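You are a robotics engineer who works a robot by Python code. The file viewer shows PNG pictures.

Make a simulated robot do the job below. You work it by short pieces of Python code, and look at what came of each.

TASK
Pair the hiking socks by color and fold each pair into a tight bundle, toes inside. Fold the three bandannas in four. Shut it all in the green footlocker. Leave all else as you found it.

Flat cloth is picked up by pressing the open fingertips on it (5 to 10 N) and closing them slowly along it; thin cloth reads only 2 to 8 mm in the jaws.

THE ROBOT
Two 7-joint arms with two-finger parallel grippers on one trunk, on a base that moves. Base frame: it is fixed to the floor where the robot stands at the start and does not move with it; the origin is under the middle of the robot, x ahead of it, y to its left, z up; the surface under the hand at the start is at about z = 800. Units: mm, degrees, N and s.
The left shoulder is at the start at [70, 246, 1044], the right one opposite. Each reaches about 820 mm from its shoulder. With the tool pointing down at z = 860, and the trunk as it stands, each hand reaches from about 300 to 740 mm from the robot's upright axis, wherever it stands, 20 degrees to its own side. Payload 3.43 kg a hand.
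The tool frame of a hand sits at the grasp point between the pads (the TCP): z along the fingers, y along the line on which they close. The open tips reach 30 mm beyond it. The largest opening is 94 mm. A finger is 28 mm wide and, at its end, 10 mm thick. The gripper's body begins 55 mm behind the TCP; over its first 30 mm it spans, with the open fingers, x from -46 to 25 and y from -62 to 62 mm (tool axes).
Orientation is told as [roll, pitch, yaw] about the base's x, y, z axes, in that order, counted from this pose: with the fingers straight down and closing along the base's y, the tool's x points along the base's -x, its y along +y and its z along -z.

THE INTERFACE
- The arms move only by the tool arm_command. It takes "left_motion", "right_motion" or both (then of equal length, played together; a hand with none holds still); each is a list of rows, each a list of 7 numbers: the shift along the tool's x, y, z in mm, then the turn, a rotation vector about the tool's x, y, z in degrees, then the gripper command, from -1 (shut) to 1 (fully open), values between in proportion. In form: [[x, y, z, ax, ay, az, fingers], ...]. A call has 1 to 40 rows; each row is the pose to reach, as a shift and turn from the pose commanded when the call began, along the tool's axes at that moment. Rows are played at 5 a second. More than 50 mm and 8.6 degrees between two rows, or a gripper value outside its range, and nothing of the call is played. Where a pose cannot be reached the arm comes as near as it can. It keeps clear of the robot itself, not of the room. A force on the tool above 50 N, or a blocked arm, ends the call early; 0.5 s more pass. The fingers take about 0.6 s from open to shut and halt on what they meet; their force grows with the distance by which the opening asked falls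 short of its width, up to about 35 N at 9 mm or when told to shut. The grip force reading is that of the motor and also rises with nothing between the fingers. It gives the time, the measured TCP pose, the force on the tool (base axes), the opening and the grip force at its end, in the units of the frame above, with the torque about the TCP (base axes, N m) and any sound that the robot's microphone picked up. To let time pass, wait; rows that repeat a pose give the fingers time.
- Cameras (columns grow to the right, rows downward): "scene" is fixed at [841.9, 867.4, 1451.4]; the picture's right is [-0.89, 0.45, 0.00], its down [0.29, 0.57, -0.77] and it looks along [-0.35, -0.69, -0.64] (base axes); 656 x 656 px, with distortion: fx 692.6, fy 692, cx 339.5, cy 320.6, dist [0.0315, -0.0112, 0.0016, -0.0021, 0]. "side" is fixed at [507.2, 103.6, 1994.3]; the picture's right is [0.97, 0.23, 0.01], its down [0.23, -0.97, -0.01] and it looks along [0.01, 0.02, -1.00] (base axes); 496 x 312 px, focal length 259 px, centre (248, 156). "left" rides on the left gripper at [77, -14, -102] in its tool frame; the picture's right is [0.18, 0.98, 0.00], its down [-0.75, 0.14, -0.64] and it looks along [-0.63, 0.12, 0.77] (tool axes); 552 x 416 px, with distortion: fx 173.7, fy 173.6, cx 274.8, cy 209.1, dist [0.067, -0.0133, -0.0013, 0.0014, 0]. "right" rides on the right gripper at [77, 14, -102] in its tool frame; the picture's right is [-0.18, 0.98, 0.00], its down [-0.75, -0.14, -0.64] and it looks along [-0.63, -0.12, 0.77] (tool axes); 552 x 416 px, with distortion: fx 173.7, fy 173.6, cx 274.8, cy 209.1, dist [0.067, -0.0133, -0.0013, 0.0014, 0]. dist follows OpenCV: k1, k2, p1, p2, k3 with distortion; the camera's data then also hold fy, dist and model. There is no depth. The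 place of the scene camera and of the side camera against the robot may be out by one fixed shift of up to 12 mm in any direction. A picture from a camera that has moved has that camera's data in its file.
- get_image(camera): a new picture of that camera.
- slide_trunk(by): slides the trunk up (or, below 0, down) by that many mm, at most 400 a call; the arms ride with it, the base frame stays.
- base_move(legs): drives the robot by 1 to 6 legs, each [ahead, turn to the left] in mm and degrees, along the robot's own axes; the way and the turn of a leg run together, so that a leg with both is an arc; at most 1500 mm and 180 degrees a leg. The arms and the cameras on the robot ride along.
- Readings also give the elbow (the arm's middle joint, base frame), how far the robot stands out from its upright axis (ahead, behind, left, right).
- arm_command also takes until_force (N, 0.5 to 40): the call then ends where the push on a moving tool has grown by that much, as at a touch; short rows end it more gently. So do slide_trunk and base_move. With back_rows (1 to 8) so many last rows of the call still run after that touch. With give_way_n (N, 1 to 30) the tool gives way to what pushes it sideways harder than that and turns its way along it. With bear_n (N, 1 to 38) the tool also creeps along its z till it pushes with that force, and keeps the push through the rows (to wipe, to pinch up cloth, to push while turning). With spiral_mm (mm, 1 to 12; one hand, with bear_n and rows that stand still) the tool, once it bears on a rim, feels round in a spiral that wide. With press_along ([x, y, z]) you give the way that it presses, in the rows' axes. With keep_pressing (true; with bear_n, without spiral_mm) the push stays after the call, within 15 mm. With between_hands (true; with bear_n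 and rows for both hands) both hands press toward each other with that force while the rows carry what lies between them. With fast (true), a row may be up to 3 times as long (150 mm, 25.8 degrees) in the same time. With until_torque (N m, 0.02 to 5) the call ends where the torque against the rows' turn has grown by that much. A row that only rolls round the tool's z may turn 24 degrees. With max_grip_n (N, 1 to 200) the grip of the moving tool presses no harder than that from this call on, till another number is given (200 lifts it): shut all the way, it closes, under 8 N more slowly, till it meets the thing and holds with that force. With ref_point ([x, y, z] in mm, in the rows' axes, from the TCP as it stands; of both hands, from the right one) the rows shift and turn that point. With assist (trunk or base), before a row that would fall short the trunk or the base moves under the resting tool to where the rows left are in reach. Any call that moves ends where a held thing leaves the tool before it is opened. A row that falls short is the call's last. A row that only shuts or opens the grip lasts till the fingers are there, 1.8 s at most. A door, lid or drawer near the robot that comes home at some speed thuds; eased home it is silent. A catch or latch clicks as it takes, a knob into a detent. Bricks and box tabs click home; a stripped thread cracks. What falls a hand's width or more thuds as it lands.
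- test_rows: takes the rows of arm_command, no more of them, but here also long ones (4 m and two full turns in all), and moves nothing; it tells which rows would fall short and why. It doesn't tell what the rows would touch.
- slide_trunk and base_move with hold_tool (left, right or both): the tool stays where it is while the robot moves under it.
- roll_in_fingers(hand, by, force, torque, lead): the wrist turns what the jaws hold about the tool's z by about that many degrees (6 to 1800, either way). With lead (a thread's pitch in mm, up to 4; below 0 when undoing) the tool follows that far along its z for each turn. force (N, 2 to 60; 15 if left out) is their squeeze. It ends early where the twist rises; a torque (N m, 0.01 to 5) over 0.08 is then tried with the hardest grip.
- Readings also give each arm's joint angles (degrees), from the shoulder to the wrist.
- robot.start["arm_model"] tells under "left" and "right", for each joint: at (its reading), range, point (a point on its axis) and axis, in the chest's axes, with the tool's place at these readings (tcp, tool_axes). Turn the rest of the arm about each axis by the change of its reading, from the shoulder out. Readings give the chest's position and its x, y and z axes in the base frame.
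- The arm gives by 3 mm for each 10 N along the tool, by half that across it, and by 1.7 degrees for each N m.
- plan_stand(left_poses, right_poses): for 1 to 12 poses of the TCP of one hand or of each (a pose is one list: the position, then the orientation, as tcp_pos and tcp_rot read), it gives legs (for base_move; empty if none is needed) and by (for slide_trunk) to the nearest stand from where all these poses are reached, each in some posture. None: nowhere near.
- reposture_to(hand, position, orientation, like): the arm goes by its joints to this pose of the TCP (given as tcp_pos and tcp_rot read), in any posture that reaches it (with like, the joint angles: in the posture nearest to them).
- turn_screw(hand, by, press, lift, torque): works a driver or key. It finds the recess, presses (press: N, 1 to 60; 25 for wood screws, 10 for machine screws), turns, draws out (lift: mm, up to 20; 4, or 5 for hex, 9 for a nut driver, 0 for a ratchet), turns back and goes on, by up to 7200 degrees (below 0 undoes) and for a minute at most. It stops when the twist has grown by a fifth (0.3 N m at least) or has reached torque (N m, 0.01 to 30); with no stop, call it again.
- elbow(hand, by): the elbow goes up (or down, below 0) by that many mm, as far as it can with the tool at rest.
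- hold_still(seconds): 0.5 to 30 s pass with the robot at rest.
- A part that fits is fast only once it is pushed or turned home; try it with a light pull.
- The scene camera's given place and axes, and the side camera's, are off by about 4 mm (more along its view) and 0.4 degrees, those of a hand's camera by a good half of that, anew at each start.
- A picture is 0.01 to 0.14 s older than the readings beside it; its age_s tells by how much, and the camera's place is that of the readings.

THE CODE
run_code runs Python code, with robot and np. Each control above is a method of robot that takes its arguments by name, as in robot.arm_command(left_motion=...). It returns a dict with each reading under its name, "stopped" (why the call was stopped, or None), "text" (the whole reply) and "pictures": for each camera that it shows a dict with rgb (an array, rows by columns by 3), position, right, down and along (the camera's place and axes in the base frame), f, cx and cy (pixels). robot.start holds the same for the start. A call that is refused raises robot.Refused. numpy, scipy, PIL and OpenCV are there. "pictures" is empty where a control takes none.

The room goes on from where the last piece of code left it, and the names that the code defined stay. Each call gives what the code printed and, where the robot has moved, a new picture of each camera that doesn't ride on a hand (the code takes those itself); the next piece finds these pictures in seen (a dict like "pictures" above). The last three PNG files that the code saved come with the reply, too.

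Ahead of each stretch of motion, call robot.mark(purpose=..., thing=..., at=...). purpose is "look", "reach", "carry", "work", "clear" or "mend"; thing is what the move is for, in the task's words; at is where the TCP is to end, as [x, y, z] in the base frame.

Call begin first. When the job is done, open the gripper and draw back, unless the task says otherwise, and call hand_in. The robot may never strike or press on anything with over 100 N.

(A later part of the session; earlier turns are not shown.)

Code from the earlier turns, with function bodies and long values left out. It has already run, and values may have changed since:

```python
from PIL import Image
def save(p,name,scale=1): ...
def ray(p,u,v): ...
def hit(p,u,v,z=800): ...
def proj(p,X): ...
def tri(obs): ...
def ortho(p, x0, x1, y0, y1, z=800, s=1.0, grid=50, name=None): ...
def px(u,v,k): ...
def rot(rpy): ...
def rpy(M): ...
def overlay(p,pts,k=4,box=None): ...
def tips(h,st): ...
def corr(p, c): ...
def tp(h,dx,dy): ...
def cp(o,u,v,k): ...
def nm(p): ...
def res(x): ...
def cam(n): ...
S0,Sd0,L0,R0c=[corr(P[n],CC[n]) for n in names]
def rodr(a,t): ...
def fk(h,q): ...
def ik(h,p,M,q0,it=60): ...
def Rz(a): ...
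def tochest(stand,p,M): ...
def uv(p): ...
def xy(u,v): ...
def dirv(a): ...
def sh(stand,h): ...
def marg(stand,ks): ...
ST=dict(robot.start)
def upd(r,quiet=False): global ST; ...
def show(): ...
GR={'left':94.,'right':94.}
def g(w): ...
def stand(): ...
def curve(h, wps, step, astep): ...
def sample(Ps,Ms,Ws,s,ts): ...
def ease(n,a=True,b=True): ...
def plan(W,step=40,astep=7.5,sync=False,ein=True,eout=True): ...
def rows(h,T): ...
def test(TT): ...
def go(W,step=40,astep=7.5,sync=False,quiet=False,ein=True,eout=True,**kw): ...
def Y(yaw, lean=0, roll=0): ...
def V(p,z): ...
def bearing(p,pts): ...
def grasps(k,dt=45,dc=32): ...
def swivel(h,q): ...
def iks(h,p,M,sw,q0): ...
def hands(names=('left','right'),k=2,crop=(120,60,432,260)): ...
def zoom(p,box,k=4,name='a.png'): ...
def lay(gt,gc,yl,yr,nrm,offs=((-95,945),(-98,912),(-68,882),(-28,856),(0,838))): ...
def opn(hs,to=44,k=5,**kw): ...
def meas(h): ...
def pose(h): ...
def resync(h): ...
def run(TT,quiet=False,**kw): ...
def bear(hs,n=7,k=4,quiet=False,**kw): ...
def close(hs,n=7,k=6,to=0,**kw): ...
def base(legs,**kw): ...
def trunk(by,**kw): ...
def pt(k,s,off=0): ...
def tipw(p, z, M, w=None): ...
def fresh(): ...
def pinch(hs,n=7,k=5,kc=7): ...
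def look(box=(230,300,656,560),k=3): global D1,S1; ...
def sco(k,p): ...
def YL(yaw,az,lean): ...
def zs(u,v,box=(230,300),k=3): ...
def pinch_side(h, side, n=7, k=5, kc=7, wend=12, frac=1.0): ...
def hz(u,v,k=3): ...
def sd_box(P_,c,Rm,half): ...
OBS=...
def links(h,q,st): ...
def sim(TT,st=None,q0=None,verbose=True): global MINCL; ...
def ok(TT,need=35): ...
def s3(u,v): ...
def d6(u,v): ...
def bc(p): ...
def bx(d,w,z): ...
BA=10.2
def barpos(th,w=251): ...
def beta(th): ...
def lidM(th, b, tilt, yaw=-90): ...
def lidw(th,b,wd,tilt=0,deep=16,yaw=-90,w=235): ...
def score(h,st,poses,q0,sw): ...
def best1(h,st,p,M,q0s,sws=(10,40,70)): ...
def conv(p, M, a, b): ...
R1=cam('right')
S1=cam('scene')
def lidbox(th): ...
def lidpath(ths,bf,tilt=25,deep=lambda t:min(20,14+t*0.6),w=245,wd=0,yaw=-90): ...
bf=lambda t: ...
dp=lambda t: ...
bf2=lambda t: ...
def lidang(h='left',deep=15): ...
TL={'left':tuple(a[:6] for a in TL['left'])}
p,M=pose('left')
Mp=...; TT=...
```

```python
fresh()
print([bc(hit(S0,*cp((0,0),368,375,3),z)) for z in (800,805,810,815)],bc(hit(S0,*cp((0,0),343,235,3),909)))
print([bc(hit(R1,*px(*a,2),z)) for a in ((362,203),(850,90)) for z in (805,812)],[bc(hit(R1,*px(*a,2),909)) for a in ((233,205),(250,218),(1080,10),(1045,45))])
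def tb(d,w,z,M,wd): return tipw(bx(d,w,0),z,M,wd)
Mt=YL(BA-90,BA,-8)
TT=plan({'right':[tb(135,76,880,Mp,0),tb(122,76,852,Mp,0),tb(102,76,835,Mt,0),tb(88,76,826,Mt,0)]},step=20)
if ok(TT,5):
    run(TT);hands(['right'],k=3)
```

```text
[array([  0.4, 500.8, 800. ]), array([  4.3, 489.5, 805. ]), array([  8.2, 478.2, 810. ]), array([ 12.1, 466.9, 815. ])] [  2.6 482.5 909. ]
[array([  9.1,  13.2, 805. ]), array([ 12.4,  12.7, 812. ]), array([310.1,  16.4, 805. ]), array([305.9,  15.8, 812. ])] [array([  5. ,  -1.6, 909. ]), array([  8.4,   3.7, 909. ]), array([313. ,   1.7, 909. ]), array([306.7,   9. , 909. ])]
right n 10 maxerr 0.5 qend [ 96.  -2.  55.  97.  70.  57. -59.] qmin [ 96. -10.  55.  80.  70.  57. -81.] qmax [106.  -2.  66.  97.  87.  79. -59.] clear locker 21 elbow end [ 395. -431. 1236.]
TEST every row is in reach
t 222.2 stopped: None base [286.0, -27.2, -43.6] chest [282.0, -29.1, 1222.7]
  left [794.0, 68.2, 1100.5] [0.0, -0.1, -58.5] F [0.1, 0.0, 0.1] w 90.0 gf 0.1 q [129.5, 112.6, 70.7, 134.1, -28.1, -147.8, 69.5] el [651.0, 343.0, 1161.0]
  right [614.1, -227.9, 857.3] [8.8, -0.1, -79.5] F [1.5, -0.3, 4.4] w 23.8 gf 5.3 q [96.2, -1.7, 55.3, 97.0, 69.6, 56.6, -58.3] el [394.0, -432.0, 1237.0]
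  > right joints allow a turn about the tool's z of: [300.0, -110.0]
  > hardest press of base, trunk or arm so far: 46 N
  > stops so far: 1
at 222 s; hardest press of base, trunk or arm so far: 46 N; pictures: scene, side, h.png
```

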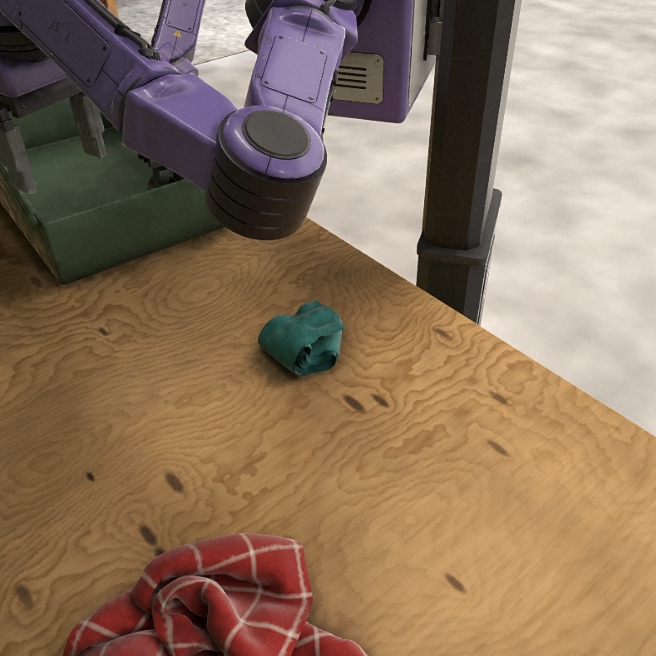

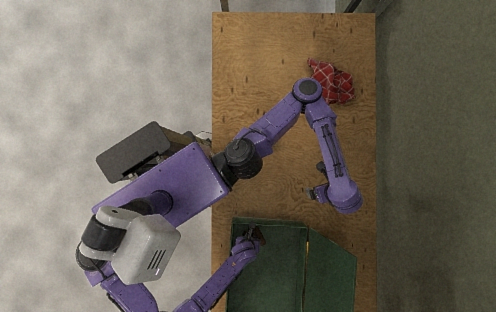

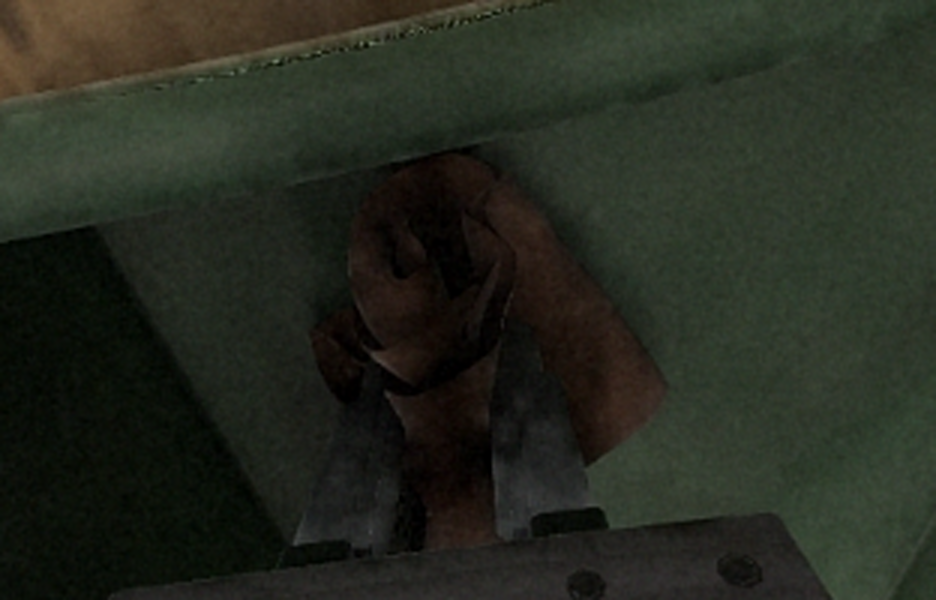

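```python
robot.mark(purpose='clear',thing='brown bundle',at=list(bx(90,90,990)))
opn(['right'],72,4,max_grip_n=200)
TT=plan({'right':[tb(90,76,870,Mp,76),tb(90,80,945,Mp,80)]},step=28)
if ok(TT,5):
    run(TT)
def bright(im,gm=0.6): return (255*(im/255.)**gm).astype(np.uint8)
R1=cam('right');Image.fromarray(bright(zoom(R1,(170,60,380,250),5,None))).save('a.png');D1=cam('side');Image.fromarray(bright(zoom(D1,(215,200,315,280),9,None))).save('b.png')
```

```text
t 223.5 stopped: None base [286.0, -27.2, -43.6] chest [282.4, -29.2, 1222.6]
  left [794.3, 68.0, 1100.5] [0.0, -0.1, -58.6] F [0.4, -0.1, 0.3] w 90.0 gf 0.1 q [129.5, 112.6, 70.7, 134.1, -28.0, -147.8, 69.5] el [651.0, 343.0, 1161.0]
  right [613.9, -228.0, 857.2] [8.9, -0.1, -79.6] F [-0.5, -0.4, 0.0] w 72.0 gf 0.1 q [96.2, -1.5, 55.3, 97.2, 69.4, 56.5, -58.0] el [394.0, -432.0, 1237.0]
  > right joints allow a turn about the tool's z of: [300.0, -110.0]
  > hardest press of base, trunk or arm so far: 46 N
  > stops so far: 1
right n 6 maxerr 0.1 qend [109.  -0.  65.  97.  87.  75. -76.] qmin [ 97.  -4.  56.  92.  75.  61. -76.] qmax [109.  -0.  65.  97.  87.  75. -64.] clear locker 34 elbow end [ 384. -427. 1304.]
TEST every row is in reach
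t 225.4 stopped: None base [286.0, -27.2, -43.6] chest [282.3, -29.4, 1222.6]
  left [794.3, 67.9, 1100.5] [0.0, -0.1, -58.6] F [0.3, 0.2, 0.4] w 90.0 gf 0.1 q [129.5, 112.6, 70.7, 134.1, -28.0, -147.8, 69.5] el [651.0, 343.0, 1161.0]
  right [619.9, -231.0, 974.8] [0.2, -0.1, -79.5] F [-0.5, -0.6, -0.9] w 81.0 gf 0.0 q [108.4, -0.3, 65.2, 96.7, 85.7, 75.7, -76.3] el [384.0, -428.0, 1302.0]
  > right joints allow a turn about the tool's z of: [250.0, -90.0]
  > hardest press of base, trunk or arm so far: 46 N
  > stops so far: 1
at 225 s; hardest press of base, trunk or arm so far: 46 N; pictures: scene, side, a.png, b.png
```

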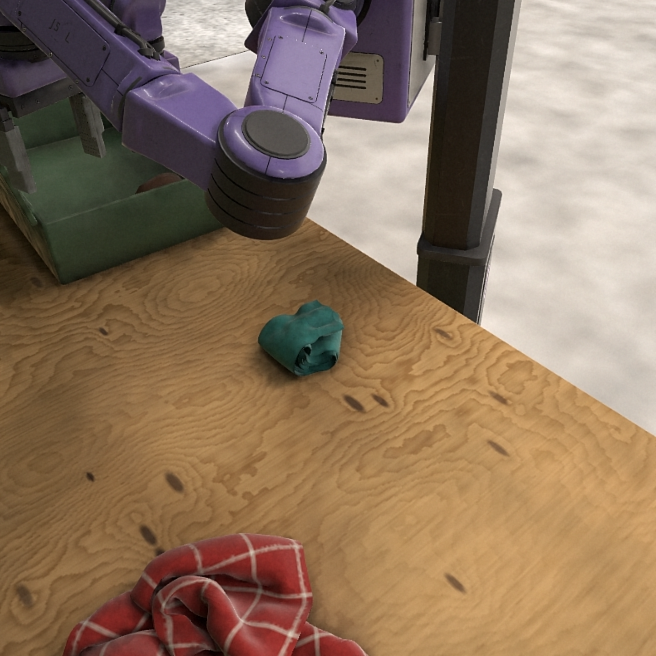

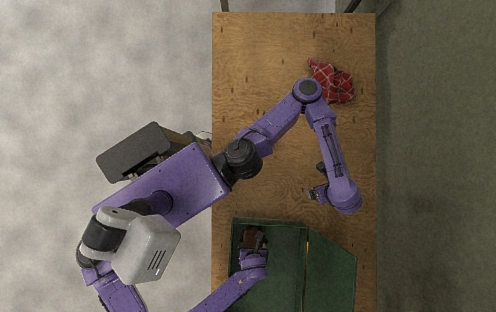

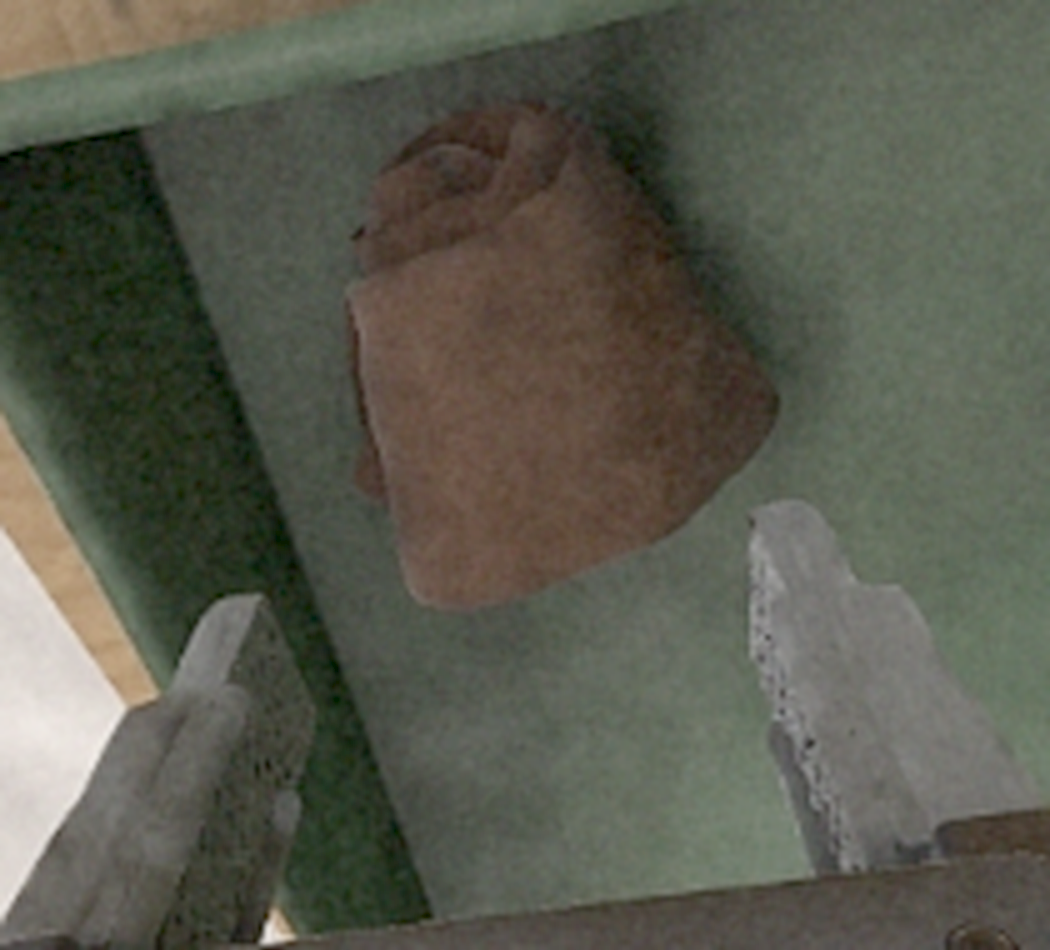

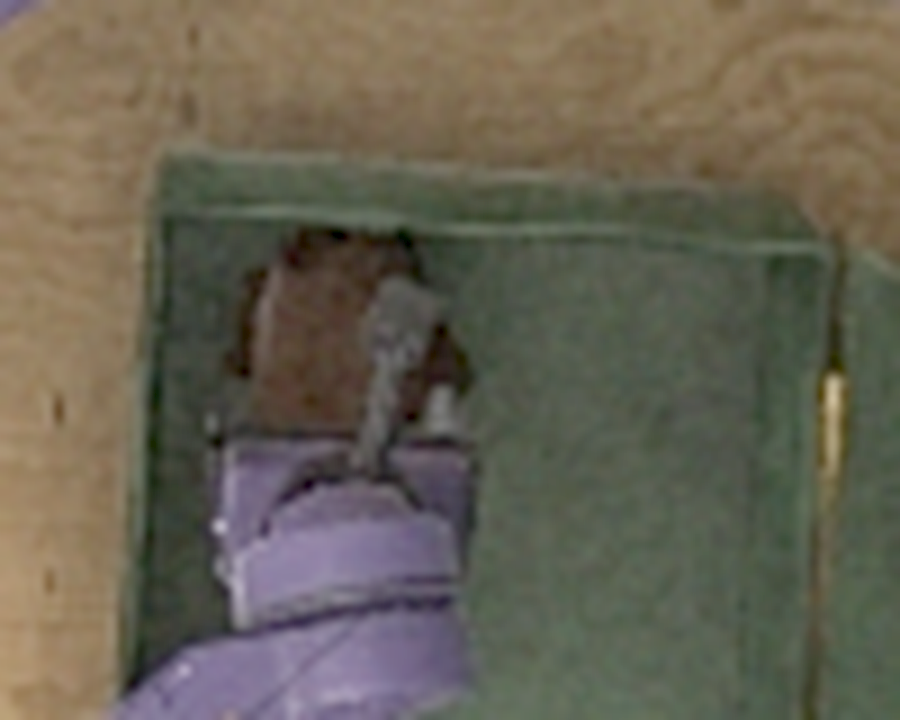

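```python
robot.mark(purpose='reach',thing='teal bundle',at=[565,205,840])
base([[0,68]])
TT=plan({'right':[tipw((580,200),925,Y(-50),94),tipw((568,205),890,Y(-90),94)]},step=30,astep=8)
if ok(TT):
    run(TT);look((200,250,420,420),5);hands(['right'],k=3)
    a=ortho(R1,460,660,110,290,z=825,s=3.3);c=ortho(S1,460,660,110,290,z=825,s=3.3)
    Image.fromarray(np.hstack([a,c])).save('a.png')
```

```text
t 229.0 stopped: None base [285.1, -29.9, 25.4] chest [282.6, -29.4, 1222.6]
  left [374.7, 484.0, 1099.7] [0.1, 0.3, 10.6] F [0.1, 0.3, 0.5] w 90.0 gf 0.1 q [129.2, 112.3, 70.7, 133.9, -28.1, -147.7, 69.6] el [67.0, 449.0, 1162.0]
  right [590.6, 213.7, 974.7] [0.2, -0.1, -10.4] F [0.8, -0.1, -0.7] w 81.0 gf 0.2 q [108.4, -0.3, 65.2, 96.8, 85.7, 75.6, -76.2] el [691.0, -76.0, 1302.0]
  > hardest press of base, trunk or arm so far: 46 N
  > stops so far: 1
right n 12 maxerr 0.1 qend [101.  -2.  63.  98.  78.  73.  10.] qmin [101.  -2.  63.  97.  78.  73. -72.] qmax [108.   1.  65. 100.  86.  76.  10.] clear lid 135 elbow end [ 694.  -66. 1264.]
TEST every row is in reach
t 231.8 stopped: None base [285.1, -29.9, 25.3] chest [282.2, -29.0, 1222.6]
  left [374.7, 484.1, 1099.6] [0.1, 0.3, 10.5] F [-0.1, 0.4, 0.5] w 90.0 gf 0.1 q [129.2, 112.3, 70.7, 133.9, -28.1, -147.7, 69.6] el [67.0, 449.0, 1162.0]
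  right [567.9, 205.5, 920.1] [0.2, -0.2, -90.0] F [0.5, -0.3, -0.2] w 91.8 gf 0.1 q [100.2, -1.9, 63.7, 97.6, 77.0, 73.9, 10.1] el [694.0, -66.0, 1261.0]
  > right joints allow a turn about the tool's z of: [240.0, -180.0]
  > hardest press of base, trunk or arm so far: 46 N
  > stops so far: 1
at 232 s; hardest press of base, trunk or arm so far: 46 N; pictures: scene, side, z.png, h.png, a.png
```

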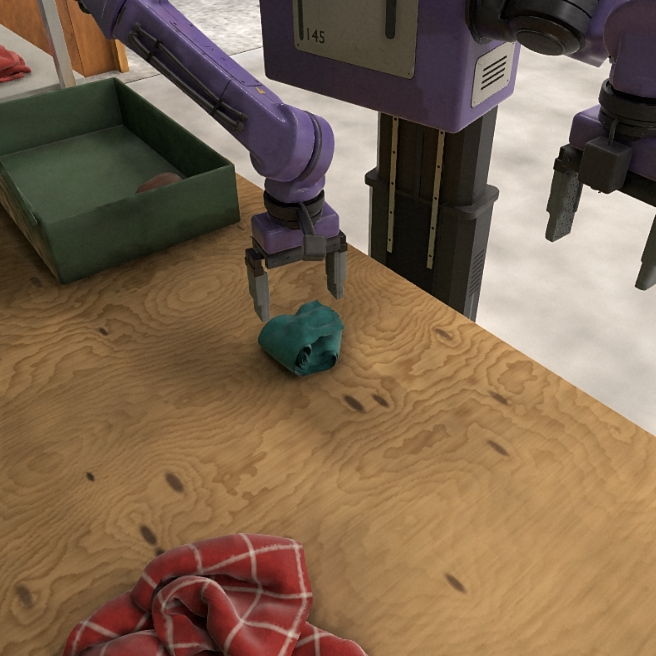

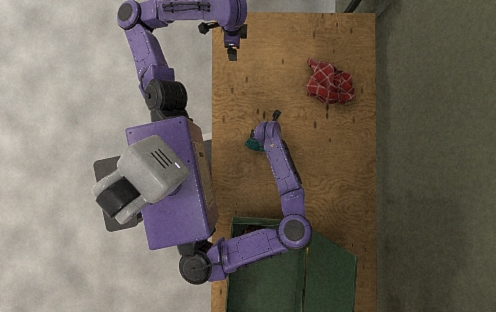

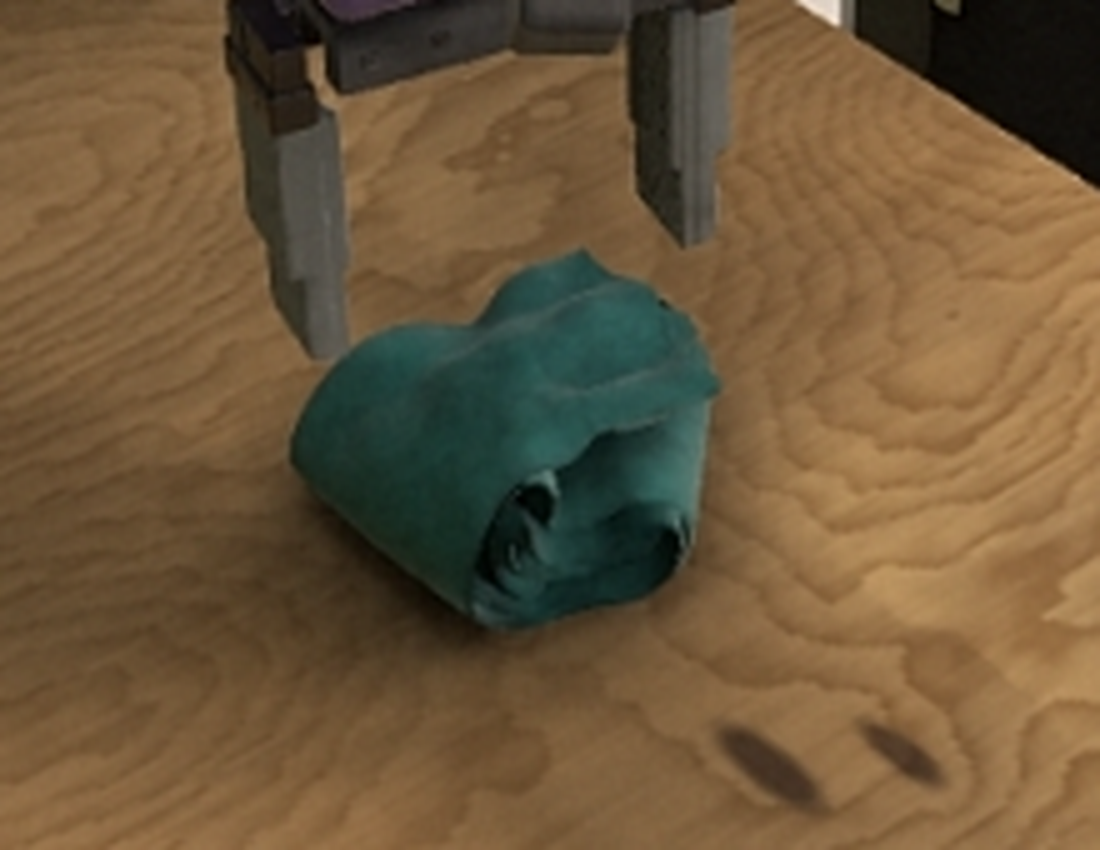

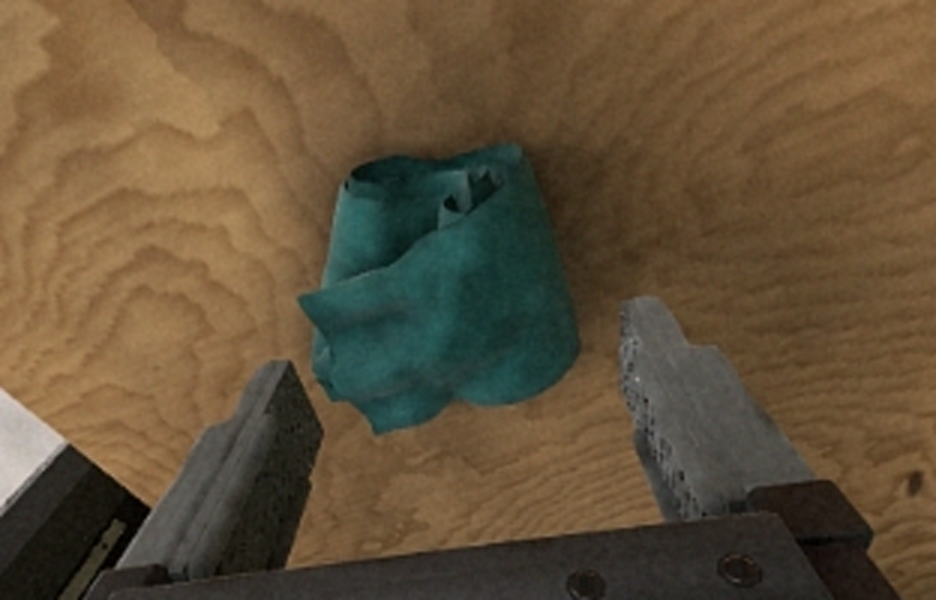

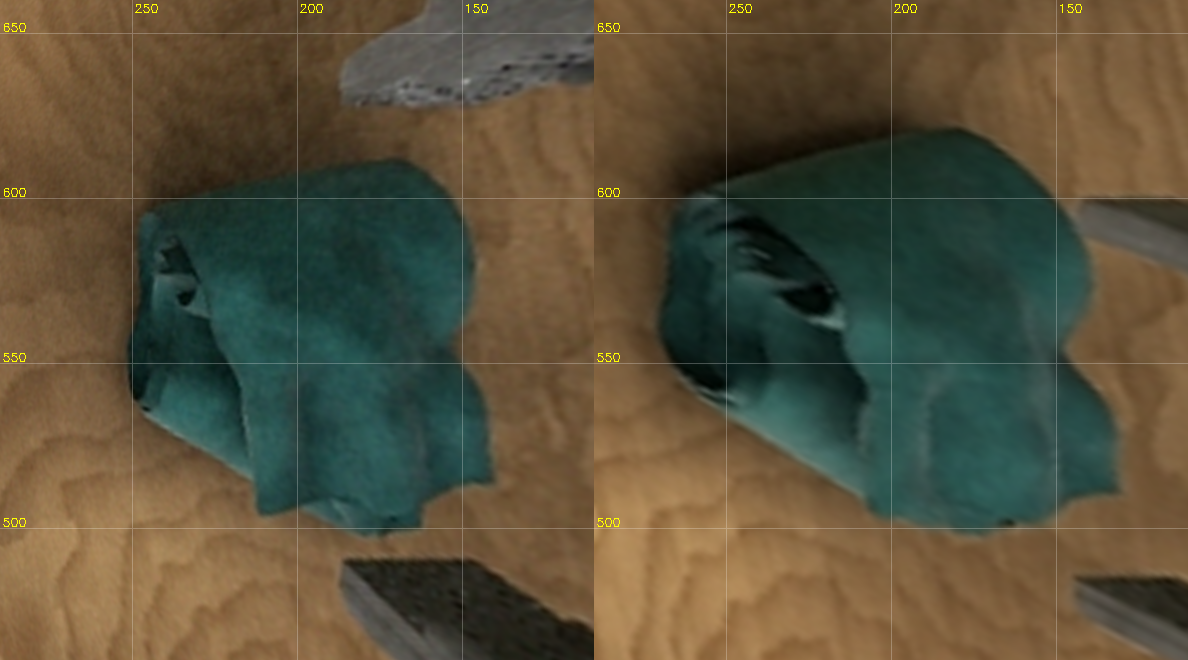

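```python
Mb=Y(-92)
TT=plan({'right':[tipw((576,202),862,Mb,94),tipw((574,202),840,Mb,94),tipw((564,202),824,Mb,94),tipw((562,202),812,Mb,94)]},step=14)
if ok(TT):
    run(TT);fresh();hands(['right'],k=3);look((200,250,420,420),5)
```

```text
right n 8 maxerr 0.3 qend [91. -5. 58. 92. 72. 67. 16.] qmin [91. -5. 58. 92. 72. 67. 11.] qmax [100.  -1.  63.  97.  77.  73.  16.] clear table 117 elbow end [ 687.  -52. 1212.]
TEST every row is in reach
t 233.8 stopped: None base [285.1, -29.9, 25.3] chest [282.2, -29.3, 1222.8]
  left [374.7, 483.9, 1099.8] [0.1, 0.3, 10.5] F [0.3, 0.5, -0.1] w 90.0 gf 0.1 q [129.2, 112.3, 70.6, 133.9, -28.1, -147.7, 69.6] el [67.0, 449.0, 1162.0]
  right [561.7, 202.7, 843.6] [0.0, -0.3, -92.0] F [1.1, -0.2, 4.0] w 91.8 gf 0.1 q [91.7, -5.8, 57.2, 91.6, 72.8, 67.1, 15.6] el [686.0, -50.0, 1215.0]
  > right joints allow a turn about the tool's z of: [220.0, -190.0]
  > hardest press of base, trunk or arm so far: 46 N
  > stops so far: 1
at 234 s; hardest press of base, trunk or arm so far: 46 N; pictures: scene, side, h.png, z.png
```

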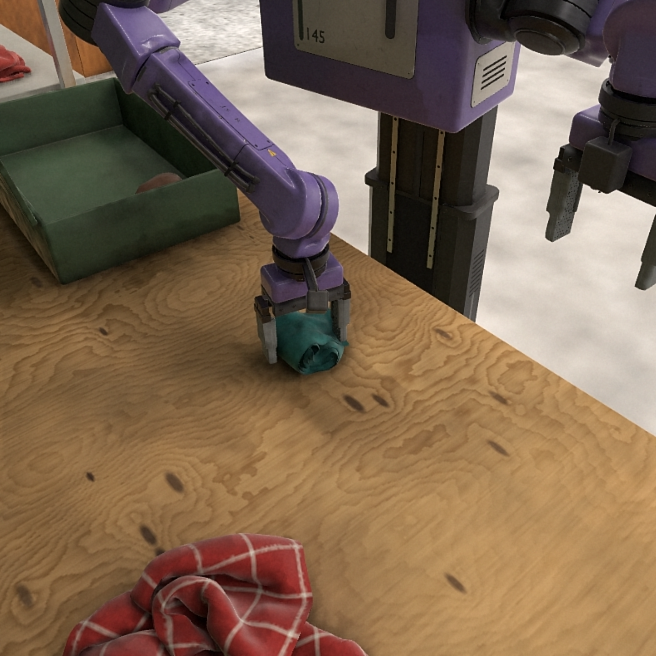

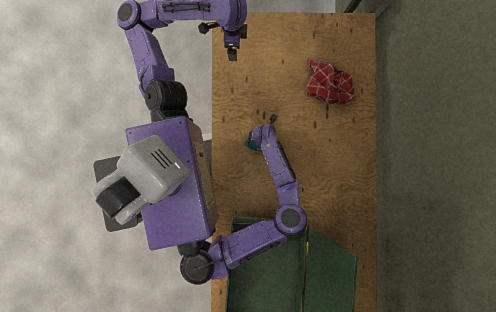

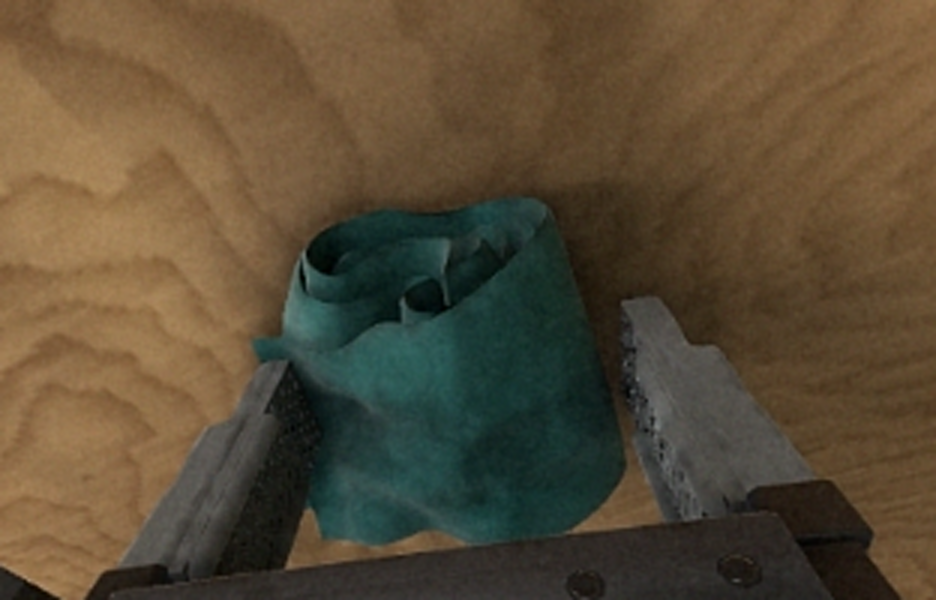

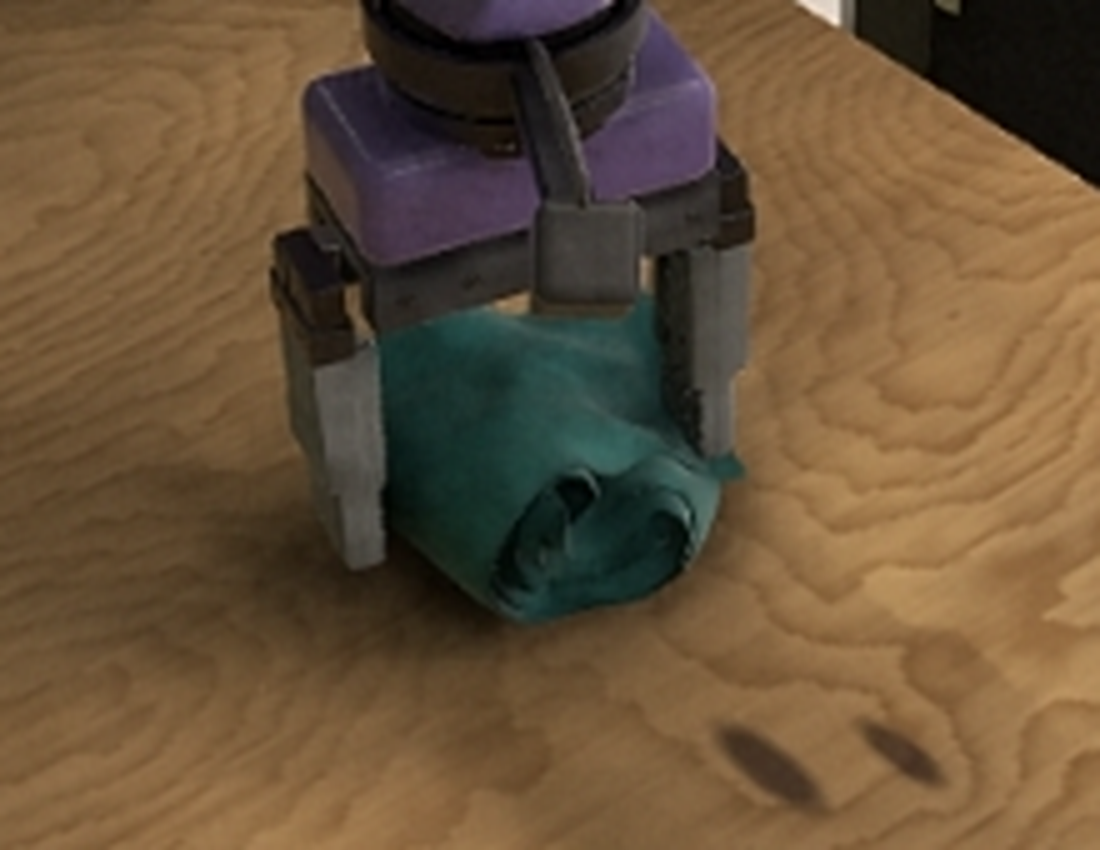

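```python
close(['right'],4,k=6,to=42)
upd(robot.arm_command(right_motion=[[0,0,0,0,0,0,-1]],max_grip_n=5),True);GR['right']=0;fresh();print(ST['right_grip_width'],ST['right_gripper_force'])
sx,sy,sh_,sz=stand();stC=(sx,sy,sh_-50,sz)
pe,Me=conv(bx(205,76,995),Mp,stC,stand());print(pe,rpy(Me))
p,M=pose('right')
TT=plan({'right':[(p+[0,0,50],None,0),((p+pe)/2+[0,0,45],Y(-60),0),(pe,Me,0)]},step=30)
if ok(TT):
    robot.mark(purpose='carry',thing='teal bundle',at=list(bx(215,76,856)))
    run(TT);hands(['right'],k=3);look((50,100,350,420),3)
```

```text
t 236.4 stopped: None base [285.1, -29.9, 25.3] chest [281.9, -29.4, 1222.7]
  left [374.4, 483.8, 1099.8] [0.1, 0.3, 10.5] F [0.6, 0.5, 0.4] w 90.0 gf 0.0 q [129.2, 112.3, 70.7, 133.9, -28.1, -147.7, 69.6] el [67.0, 449.0, 1162.0]
  right [561.7, 202.0, 844.0] [-0.3, 0.1, -92.2] F [-0.2, -0.6, 3.9] w 41.0 gf 3.6 q [91.7, -5.3, 57.3, 92.2, 72.7, 66.7, 16.0] el [688.0, -52.0, 1215.0]
  > right joints allow a turn about the tool's z of: [220.0, -190.0]
  > hardest press of base, trunk or arm so far: 46 N
  > stops so far: 1
38.2 4.0
[707.  201.1 995. ] [  0.    0.  -29.8]
right n 14 maxerr 0.5 qend [108.   8.  63.  87.  89.  80. -78.] qmin [ 93.  -5.  58.  87.  73.  68. -78.] qmax [108.   8.  63.  98.  89.  80.  16.] clear table 129 elbow end [ 709. -114. 1302.]
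TEST every row is in reach
t 240.0 stopped: None base [285.1, -29.9, 25.3] chest [282.4, -29.1, 1222.7]
  left [374.9, 484.1, 1099.7] [0.1, 0.3, 10.5] F [0.2, 0.2, 0.3] w 90.0 gf 0.0 q [129.2, 112.3, 70.7, 133.9, -28.1, -147.7, 69.6] el [67.0, 449.0, 1162.0]
  right [707.0, 201.4, 995.1] [0.0, -0.3, -29.7] F [0.0, -0.2, -0.8] w 21.2 gf 5.3 q [108.2, 7.9, 63.0, 86.7, 87.6, 80.7, -77.5] el [710.0, -114.0, 1301.0]
  > right joints allow a turn about the tool's z of: [250.0, -90.0]
  > hardest press of base, trunk or arm so far: 46 N
  > stops so far: 1
at 240 s; hardest press of base, trunk or arm so far: 46 N; pictures: scene, side, h.png, z.png
```

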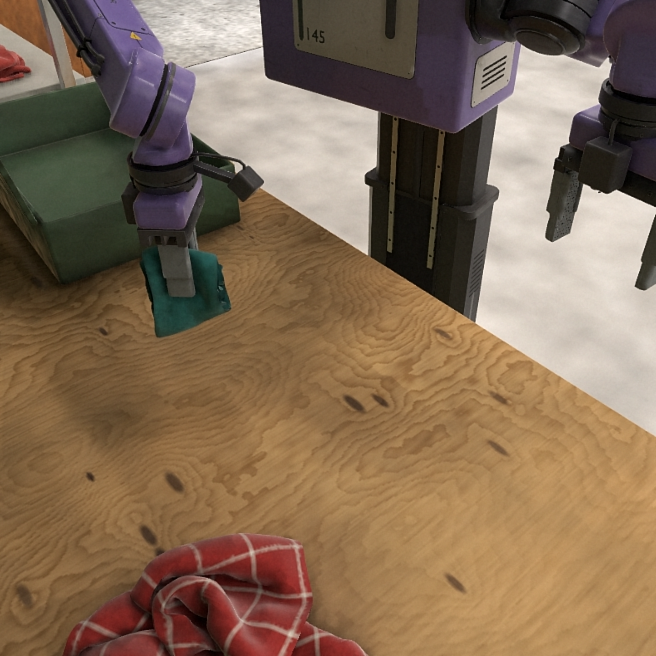

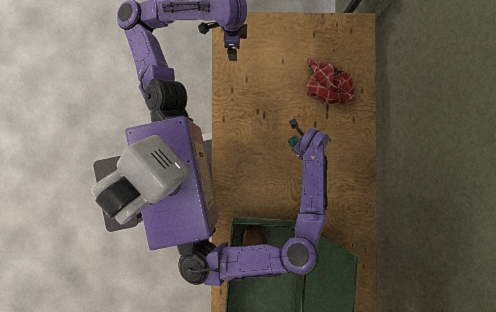

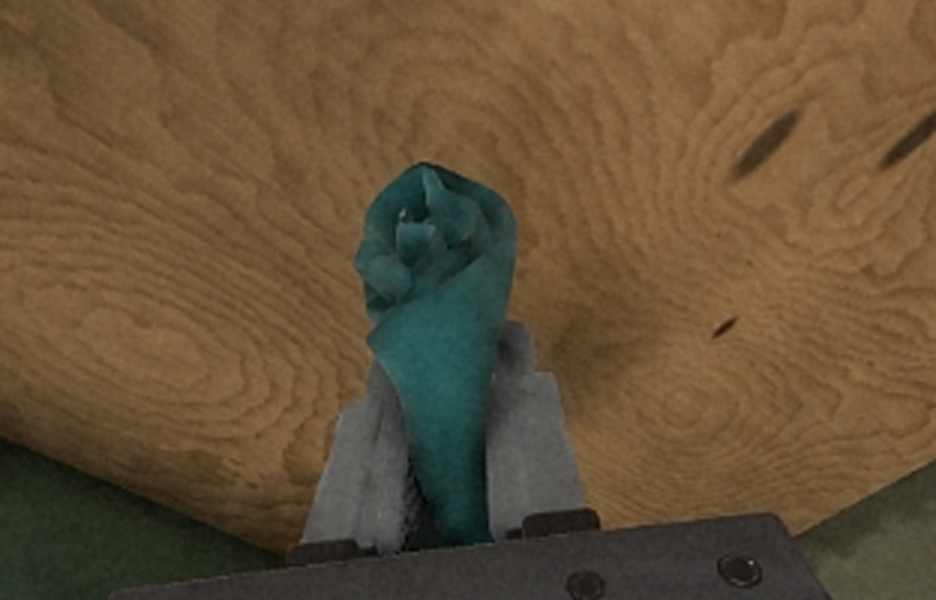

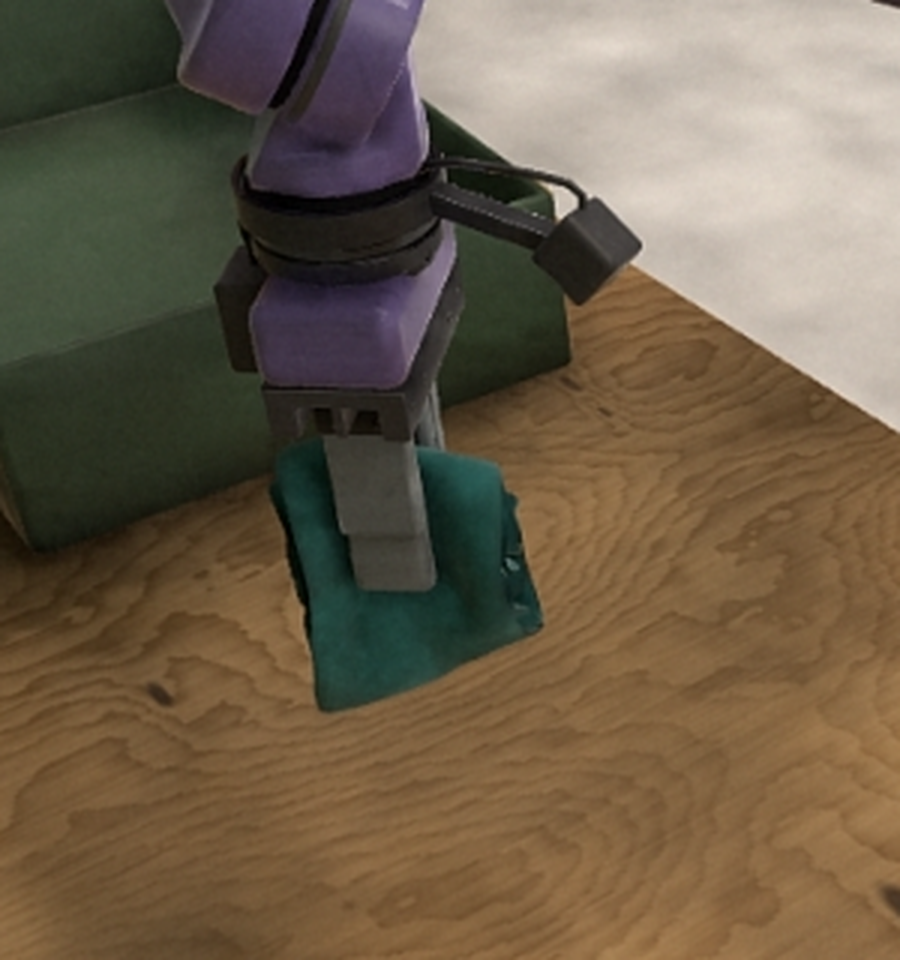

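```python
base([[0,-50]])
Mt=YL(BA-90,BA,-12)
TT=plan({'right':[tb(238,78,925,Mp,0),tb(250,78,862,YL(BA-90,BA,-5),0),tb(238,78,842,Mt,0),tb(222,78,829,YL(BA-90,BA,-18),0)]},step=20)
if ok(TT,5):
    run(TT);hands(['right'],k=3)
```

```text
t 243.2 stopped: None base [282.8, -28.7, -25.6] chest [282.5, -29.0, 1222.7]
  left [739.0, 223.1, 1099.6] [0.0, 0.3, -40.4] F [0.5, -0.1, 0.1] w 90.0 gf 0.1 q [129.1, 112.3, 70.8, 133.9, -28.1, -147.7, 69.5] el [518.0, 440.0, 1162.0]
  right [729.4, -213.7, 995.0] [-0.1, 0.0, -80.5] F [-0.2, -0.4, -0.4] w 21.2 gf 5.6 q [108.0, 8.0, 63.1, 86.5, 87.8, 80.7, -77.8] el [486.0, -415.0, 1300.0]
  > hardest press of base, trunk or arm so far: 46 N
  > stops so far: 1
right n 11 maxerr 0.5 qend [ 94.   8.  54.  90.  64.  50. -48.] qmin [ 94.  -1.  54.  71.  64.  50. -82.] qmax [107.   8.  63.  90.  88.  81. -48.] clear locker 18 elbow end [ 494. -422. 1228.]
TEST every row is in reach
t 246.0 stopped: None base [282.8, -28.7, -25.5] chest [282.4, -29.3, 1222.7]
  left [739.0, 223.0, 1099.7] [0.0, 0.3, -40.3] F [0.4, 0.0, 0.3] w 90.0 gf 0.1 q [129.1, 112.3, 70.7, 133.9, -28.1, -147.6, 69.5] el [518.0, 440.0, 1162.0]
  right [739.9, -208.0, 858.2] [18.1, 0.2, -79.8] F [0.4, 0.8, 1.7] w 21.6 gf 5.6 q [94.0, 8.8, 55.0, 90.4, 63.3, 50.7, -48.3] el [493.0, -425.0, 1226.0]
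  > right joints allow a turn about the tool's z of: [290.0, -130.0]
  > hardest press of base, trunk or arm so far: 46 N
  > stops so far: 1
at 246 s; hardest press of base, trunk or arm so far: 46 N; pictures: scene, side, h.png
```

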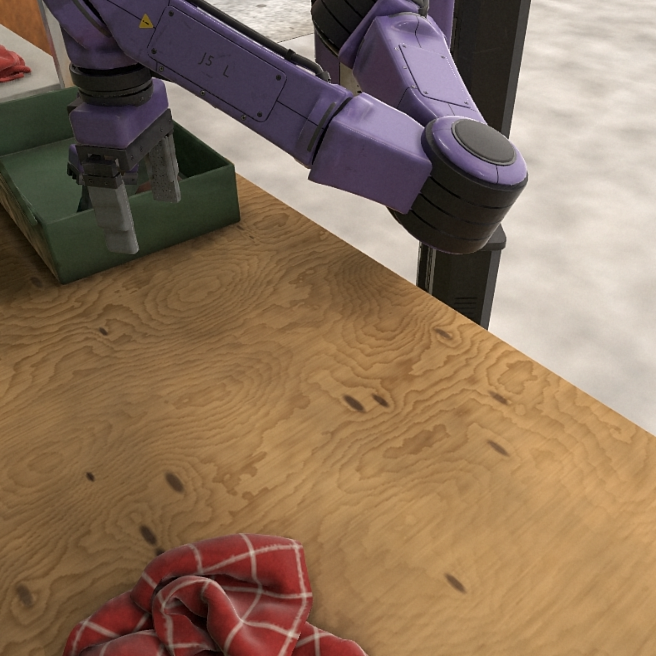

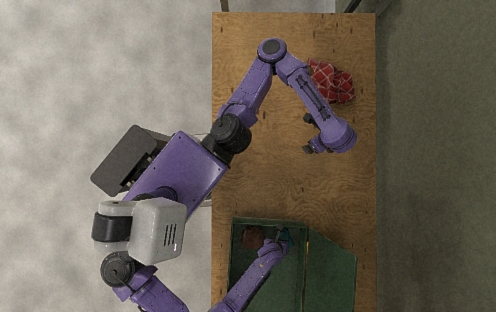

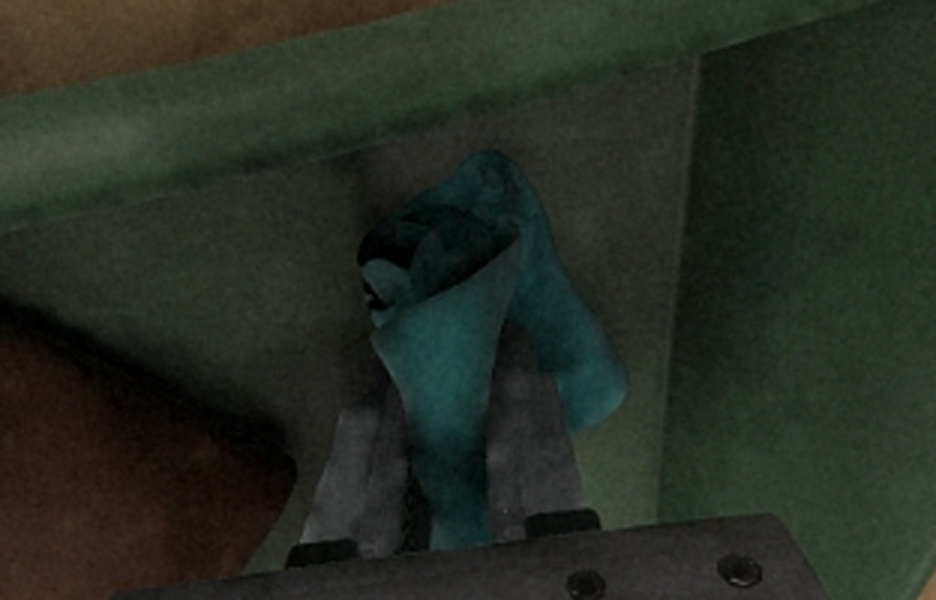

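```python
robot.mark(purpose='clear',thing='teal bundle',at=list(bx(190,90,1000)))
opn(['right'],70,4,max_grip_n=200)
TT=plan({'right':[tb(208,78,872,YL(BA-90,BA,-14),76),tb(192,88,965,Mp,80)]},step=28)
if ok(TT,5):
    run(TT)
R1=cam('right');Image.fromarray(bright(zoom(R1,(140,60,400,250),5,None))).save('a.png');D1=cam('side');Image.fromarray(bright(zoom(D1,(215,200,315,280),9,None))).save('b.png')
```

```text
t 247.2 stopped: None base [282.8, -28.7, -25.5] chest [282.5, -29.3, 1222.7]
  left [739.1, 223.0, 1099.7] [0.1, 0.3, -40.3] F [0.4, -0.1, 0.3] w 90.0 gf 0.0 q [129.1, 112.3, 70.7, 133.9, -28.1, -147.6, 69.5] el [518.0, 440.0, 1162.0]
  right [740.0, -207.9, 857.6] [18.0, 0.2, -79.8] F [0.1, -0.3, -0.2] w 69.5 gf 0.1 q [93.9, 8.7, 55.0, 90.3, 63.3, 50.7, -48.3] el [493.0, -424.0, 1225.0]
  > right joints allow a turn about the tool's z of: [290.0, -130.0]
  > hardest press of base, trunk or arm so far: 46 N
  > stops so far: 1
right n 7 maxerr 0.3 qend [110.  10.  62.  89.  89.  79. -78.] qmin [ 96.   9.  55.  89.  65.  52. -78.] qmax [110.  11.  62.  95.  89.  79. -49.] clear locker 30 elbow end [ 481. -422. 1306.]
TEST every row is in reach
t 249.3 stopped: None base [282.8, -28.7, -25.5] chest [282.4, -29.4, 1222.7]
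  left [739.0, 222.9, 1099.7] [0.1, 0.3, -40.3] F [0.1, 0.0, 0.0] w 90.0 gf 0.0 q [129.1, 112.3, 70.7, 133.9, -28.1, -147.6, 69.5] el [518.0, 440.0, 1162.0]
  right [720.8, -220.7, 995.3] [0.2, 0.1, -79.6] F [-0.2, -0.5, -0.6] w 79.2 gf 0.1 q [109.3, 10.0, 62.1, 89.6, 88.4, 79.1, -77.6] el [480.0, -423.0, 1305.0]
  > right joints allow a turn about the tool's z of: [250.0, -90.0]
  > hardest press of base, trunk or arm so far: 46 N
  > stops so far: 1
at 249 s; hardest press of base, trunk or arm so far: 46 N; pictures: scene, side, a.png, b.png
```

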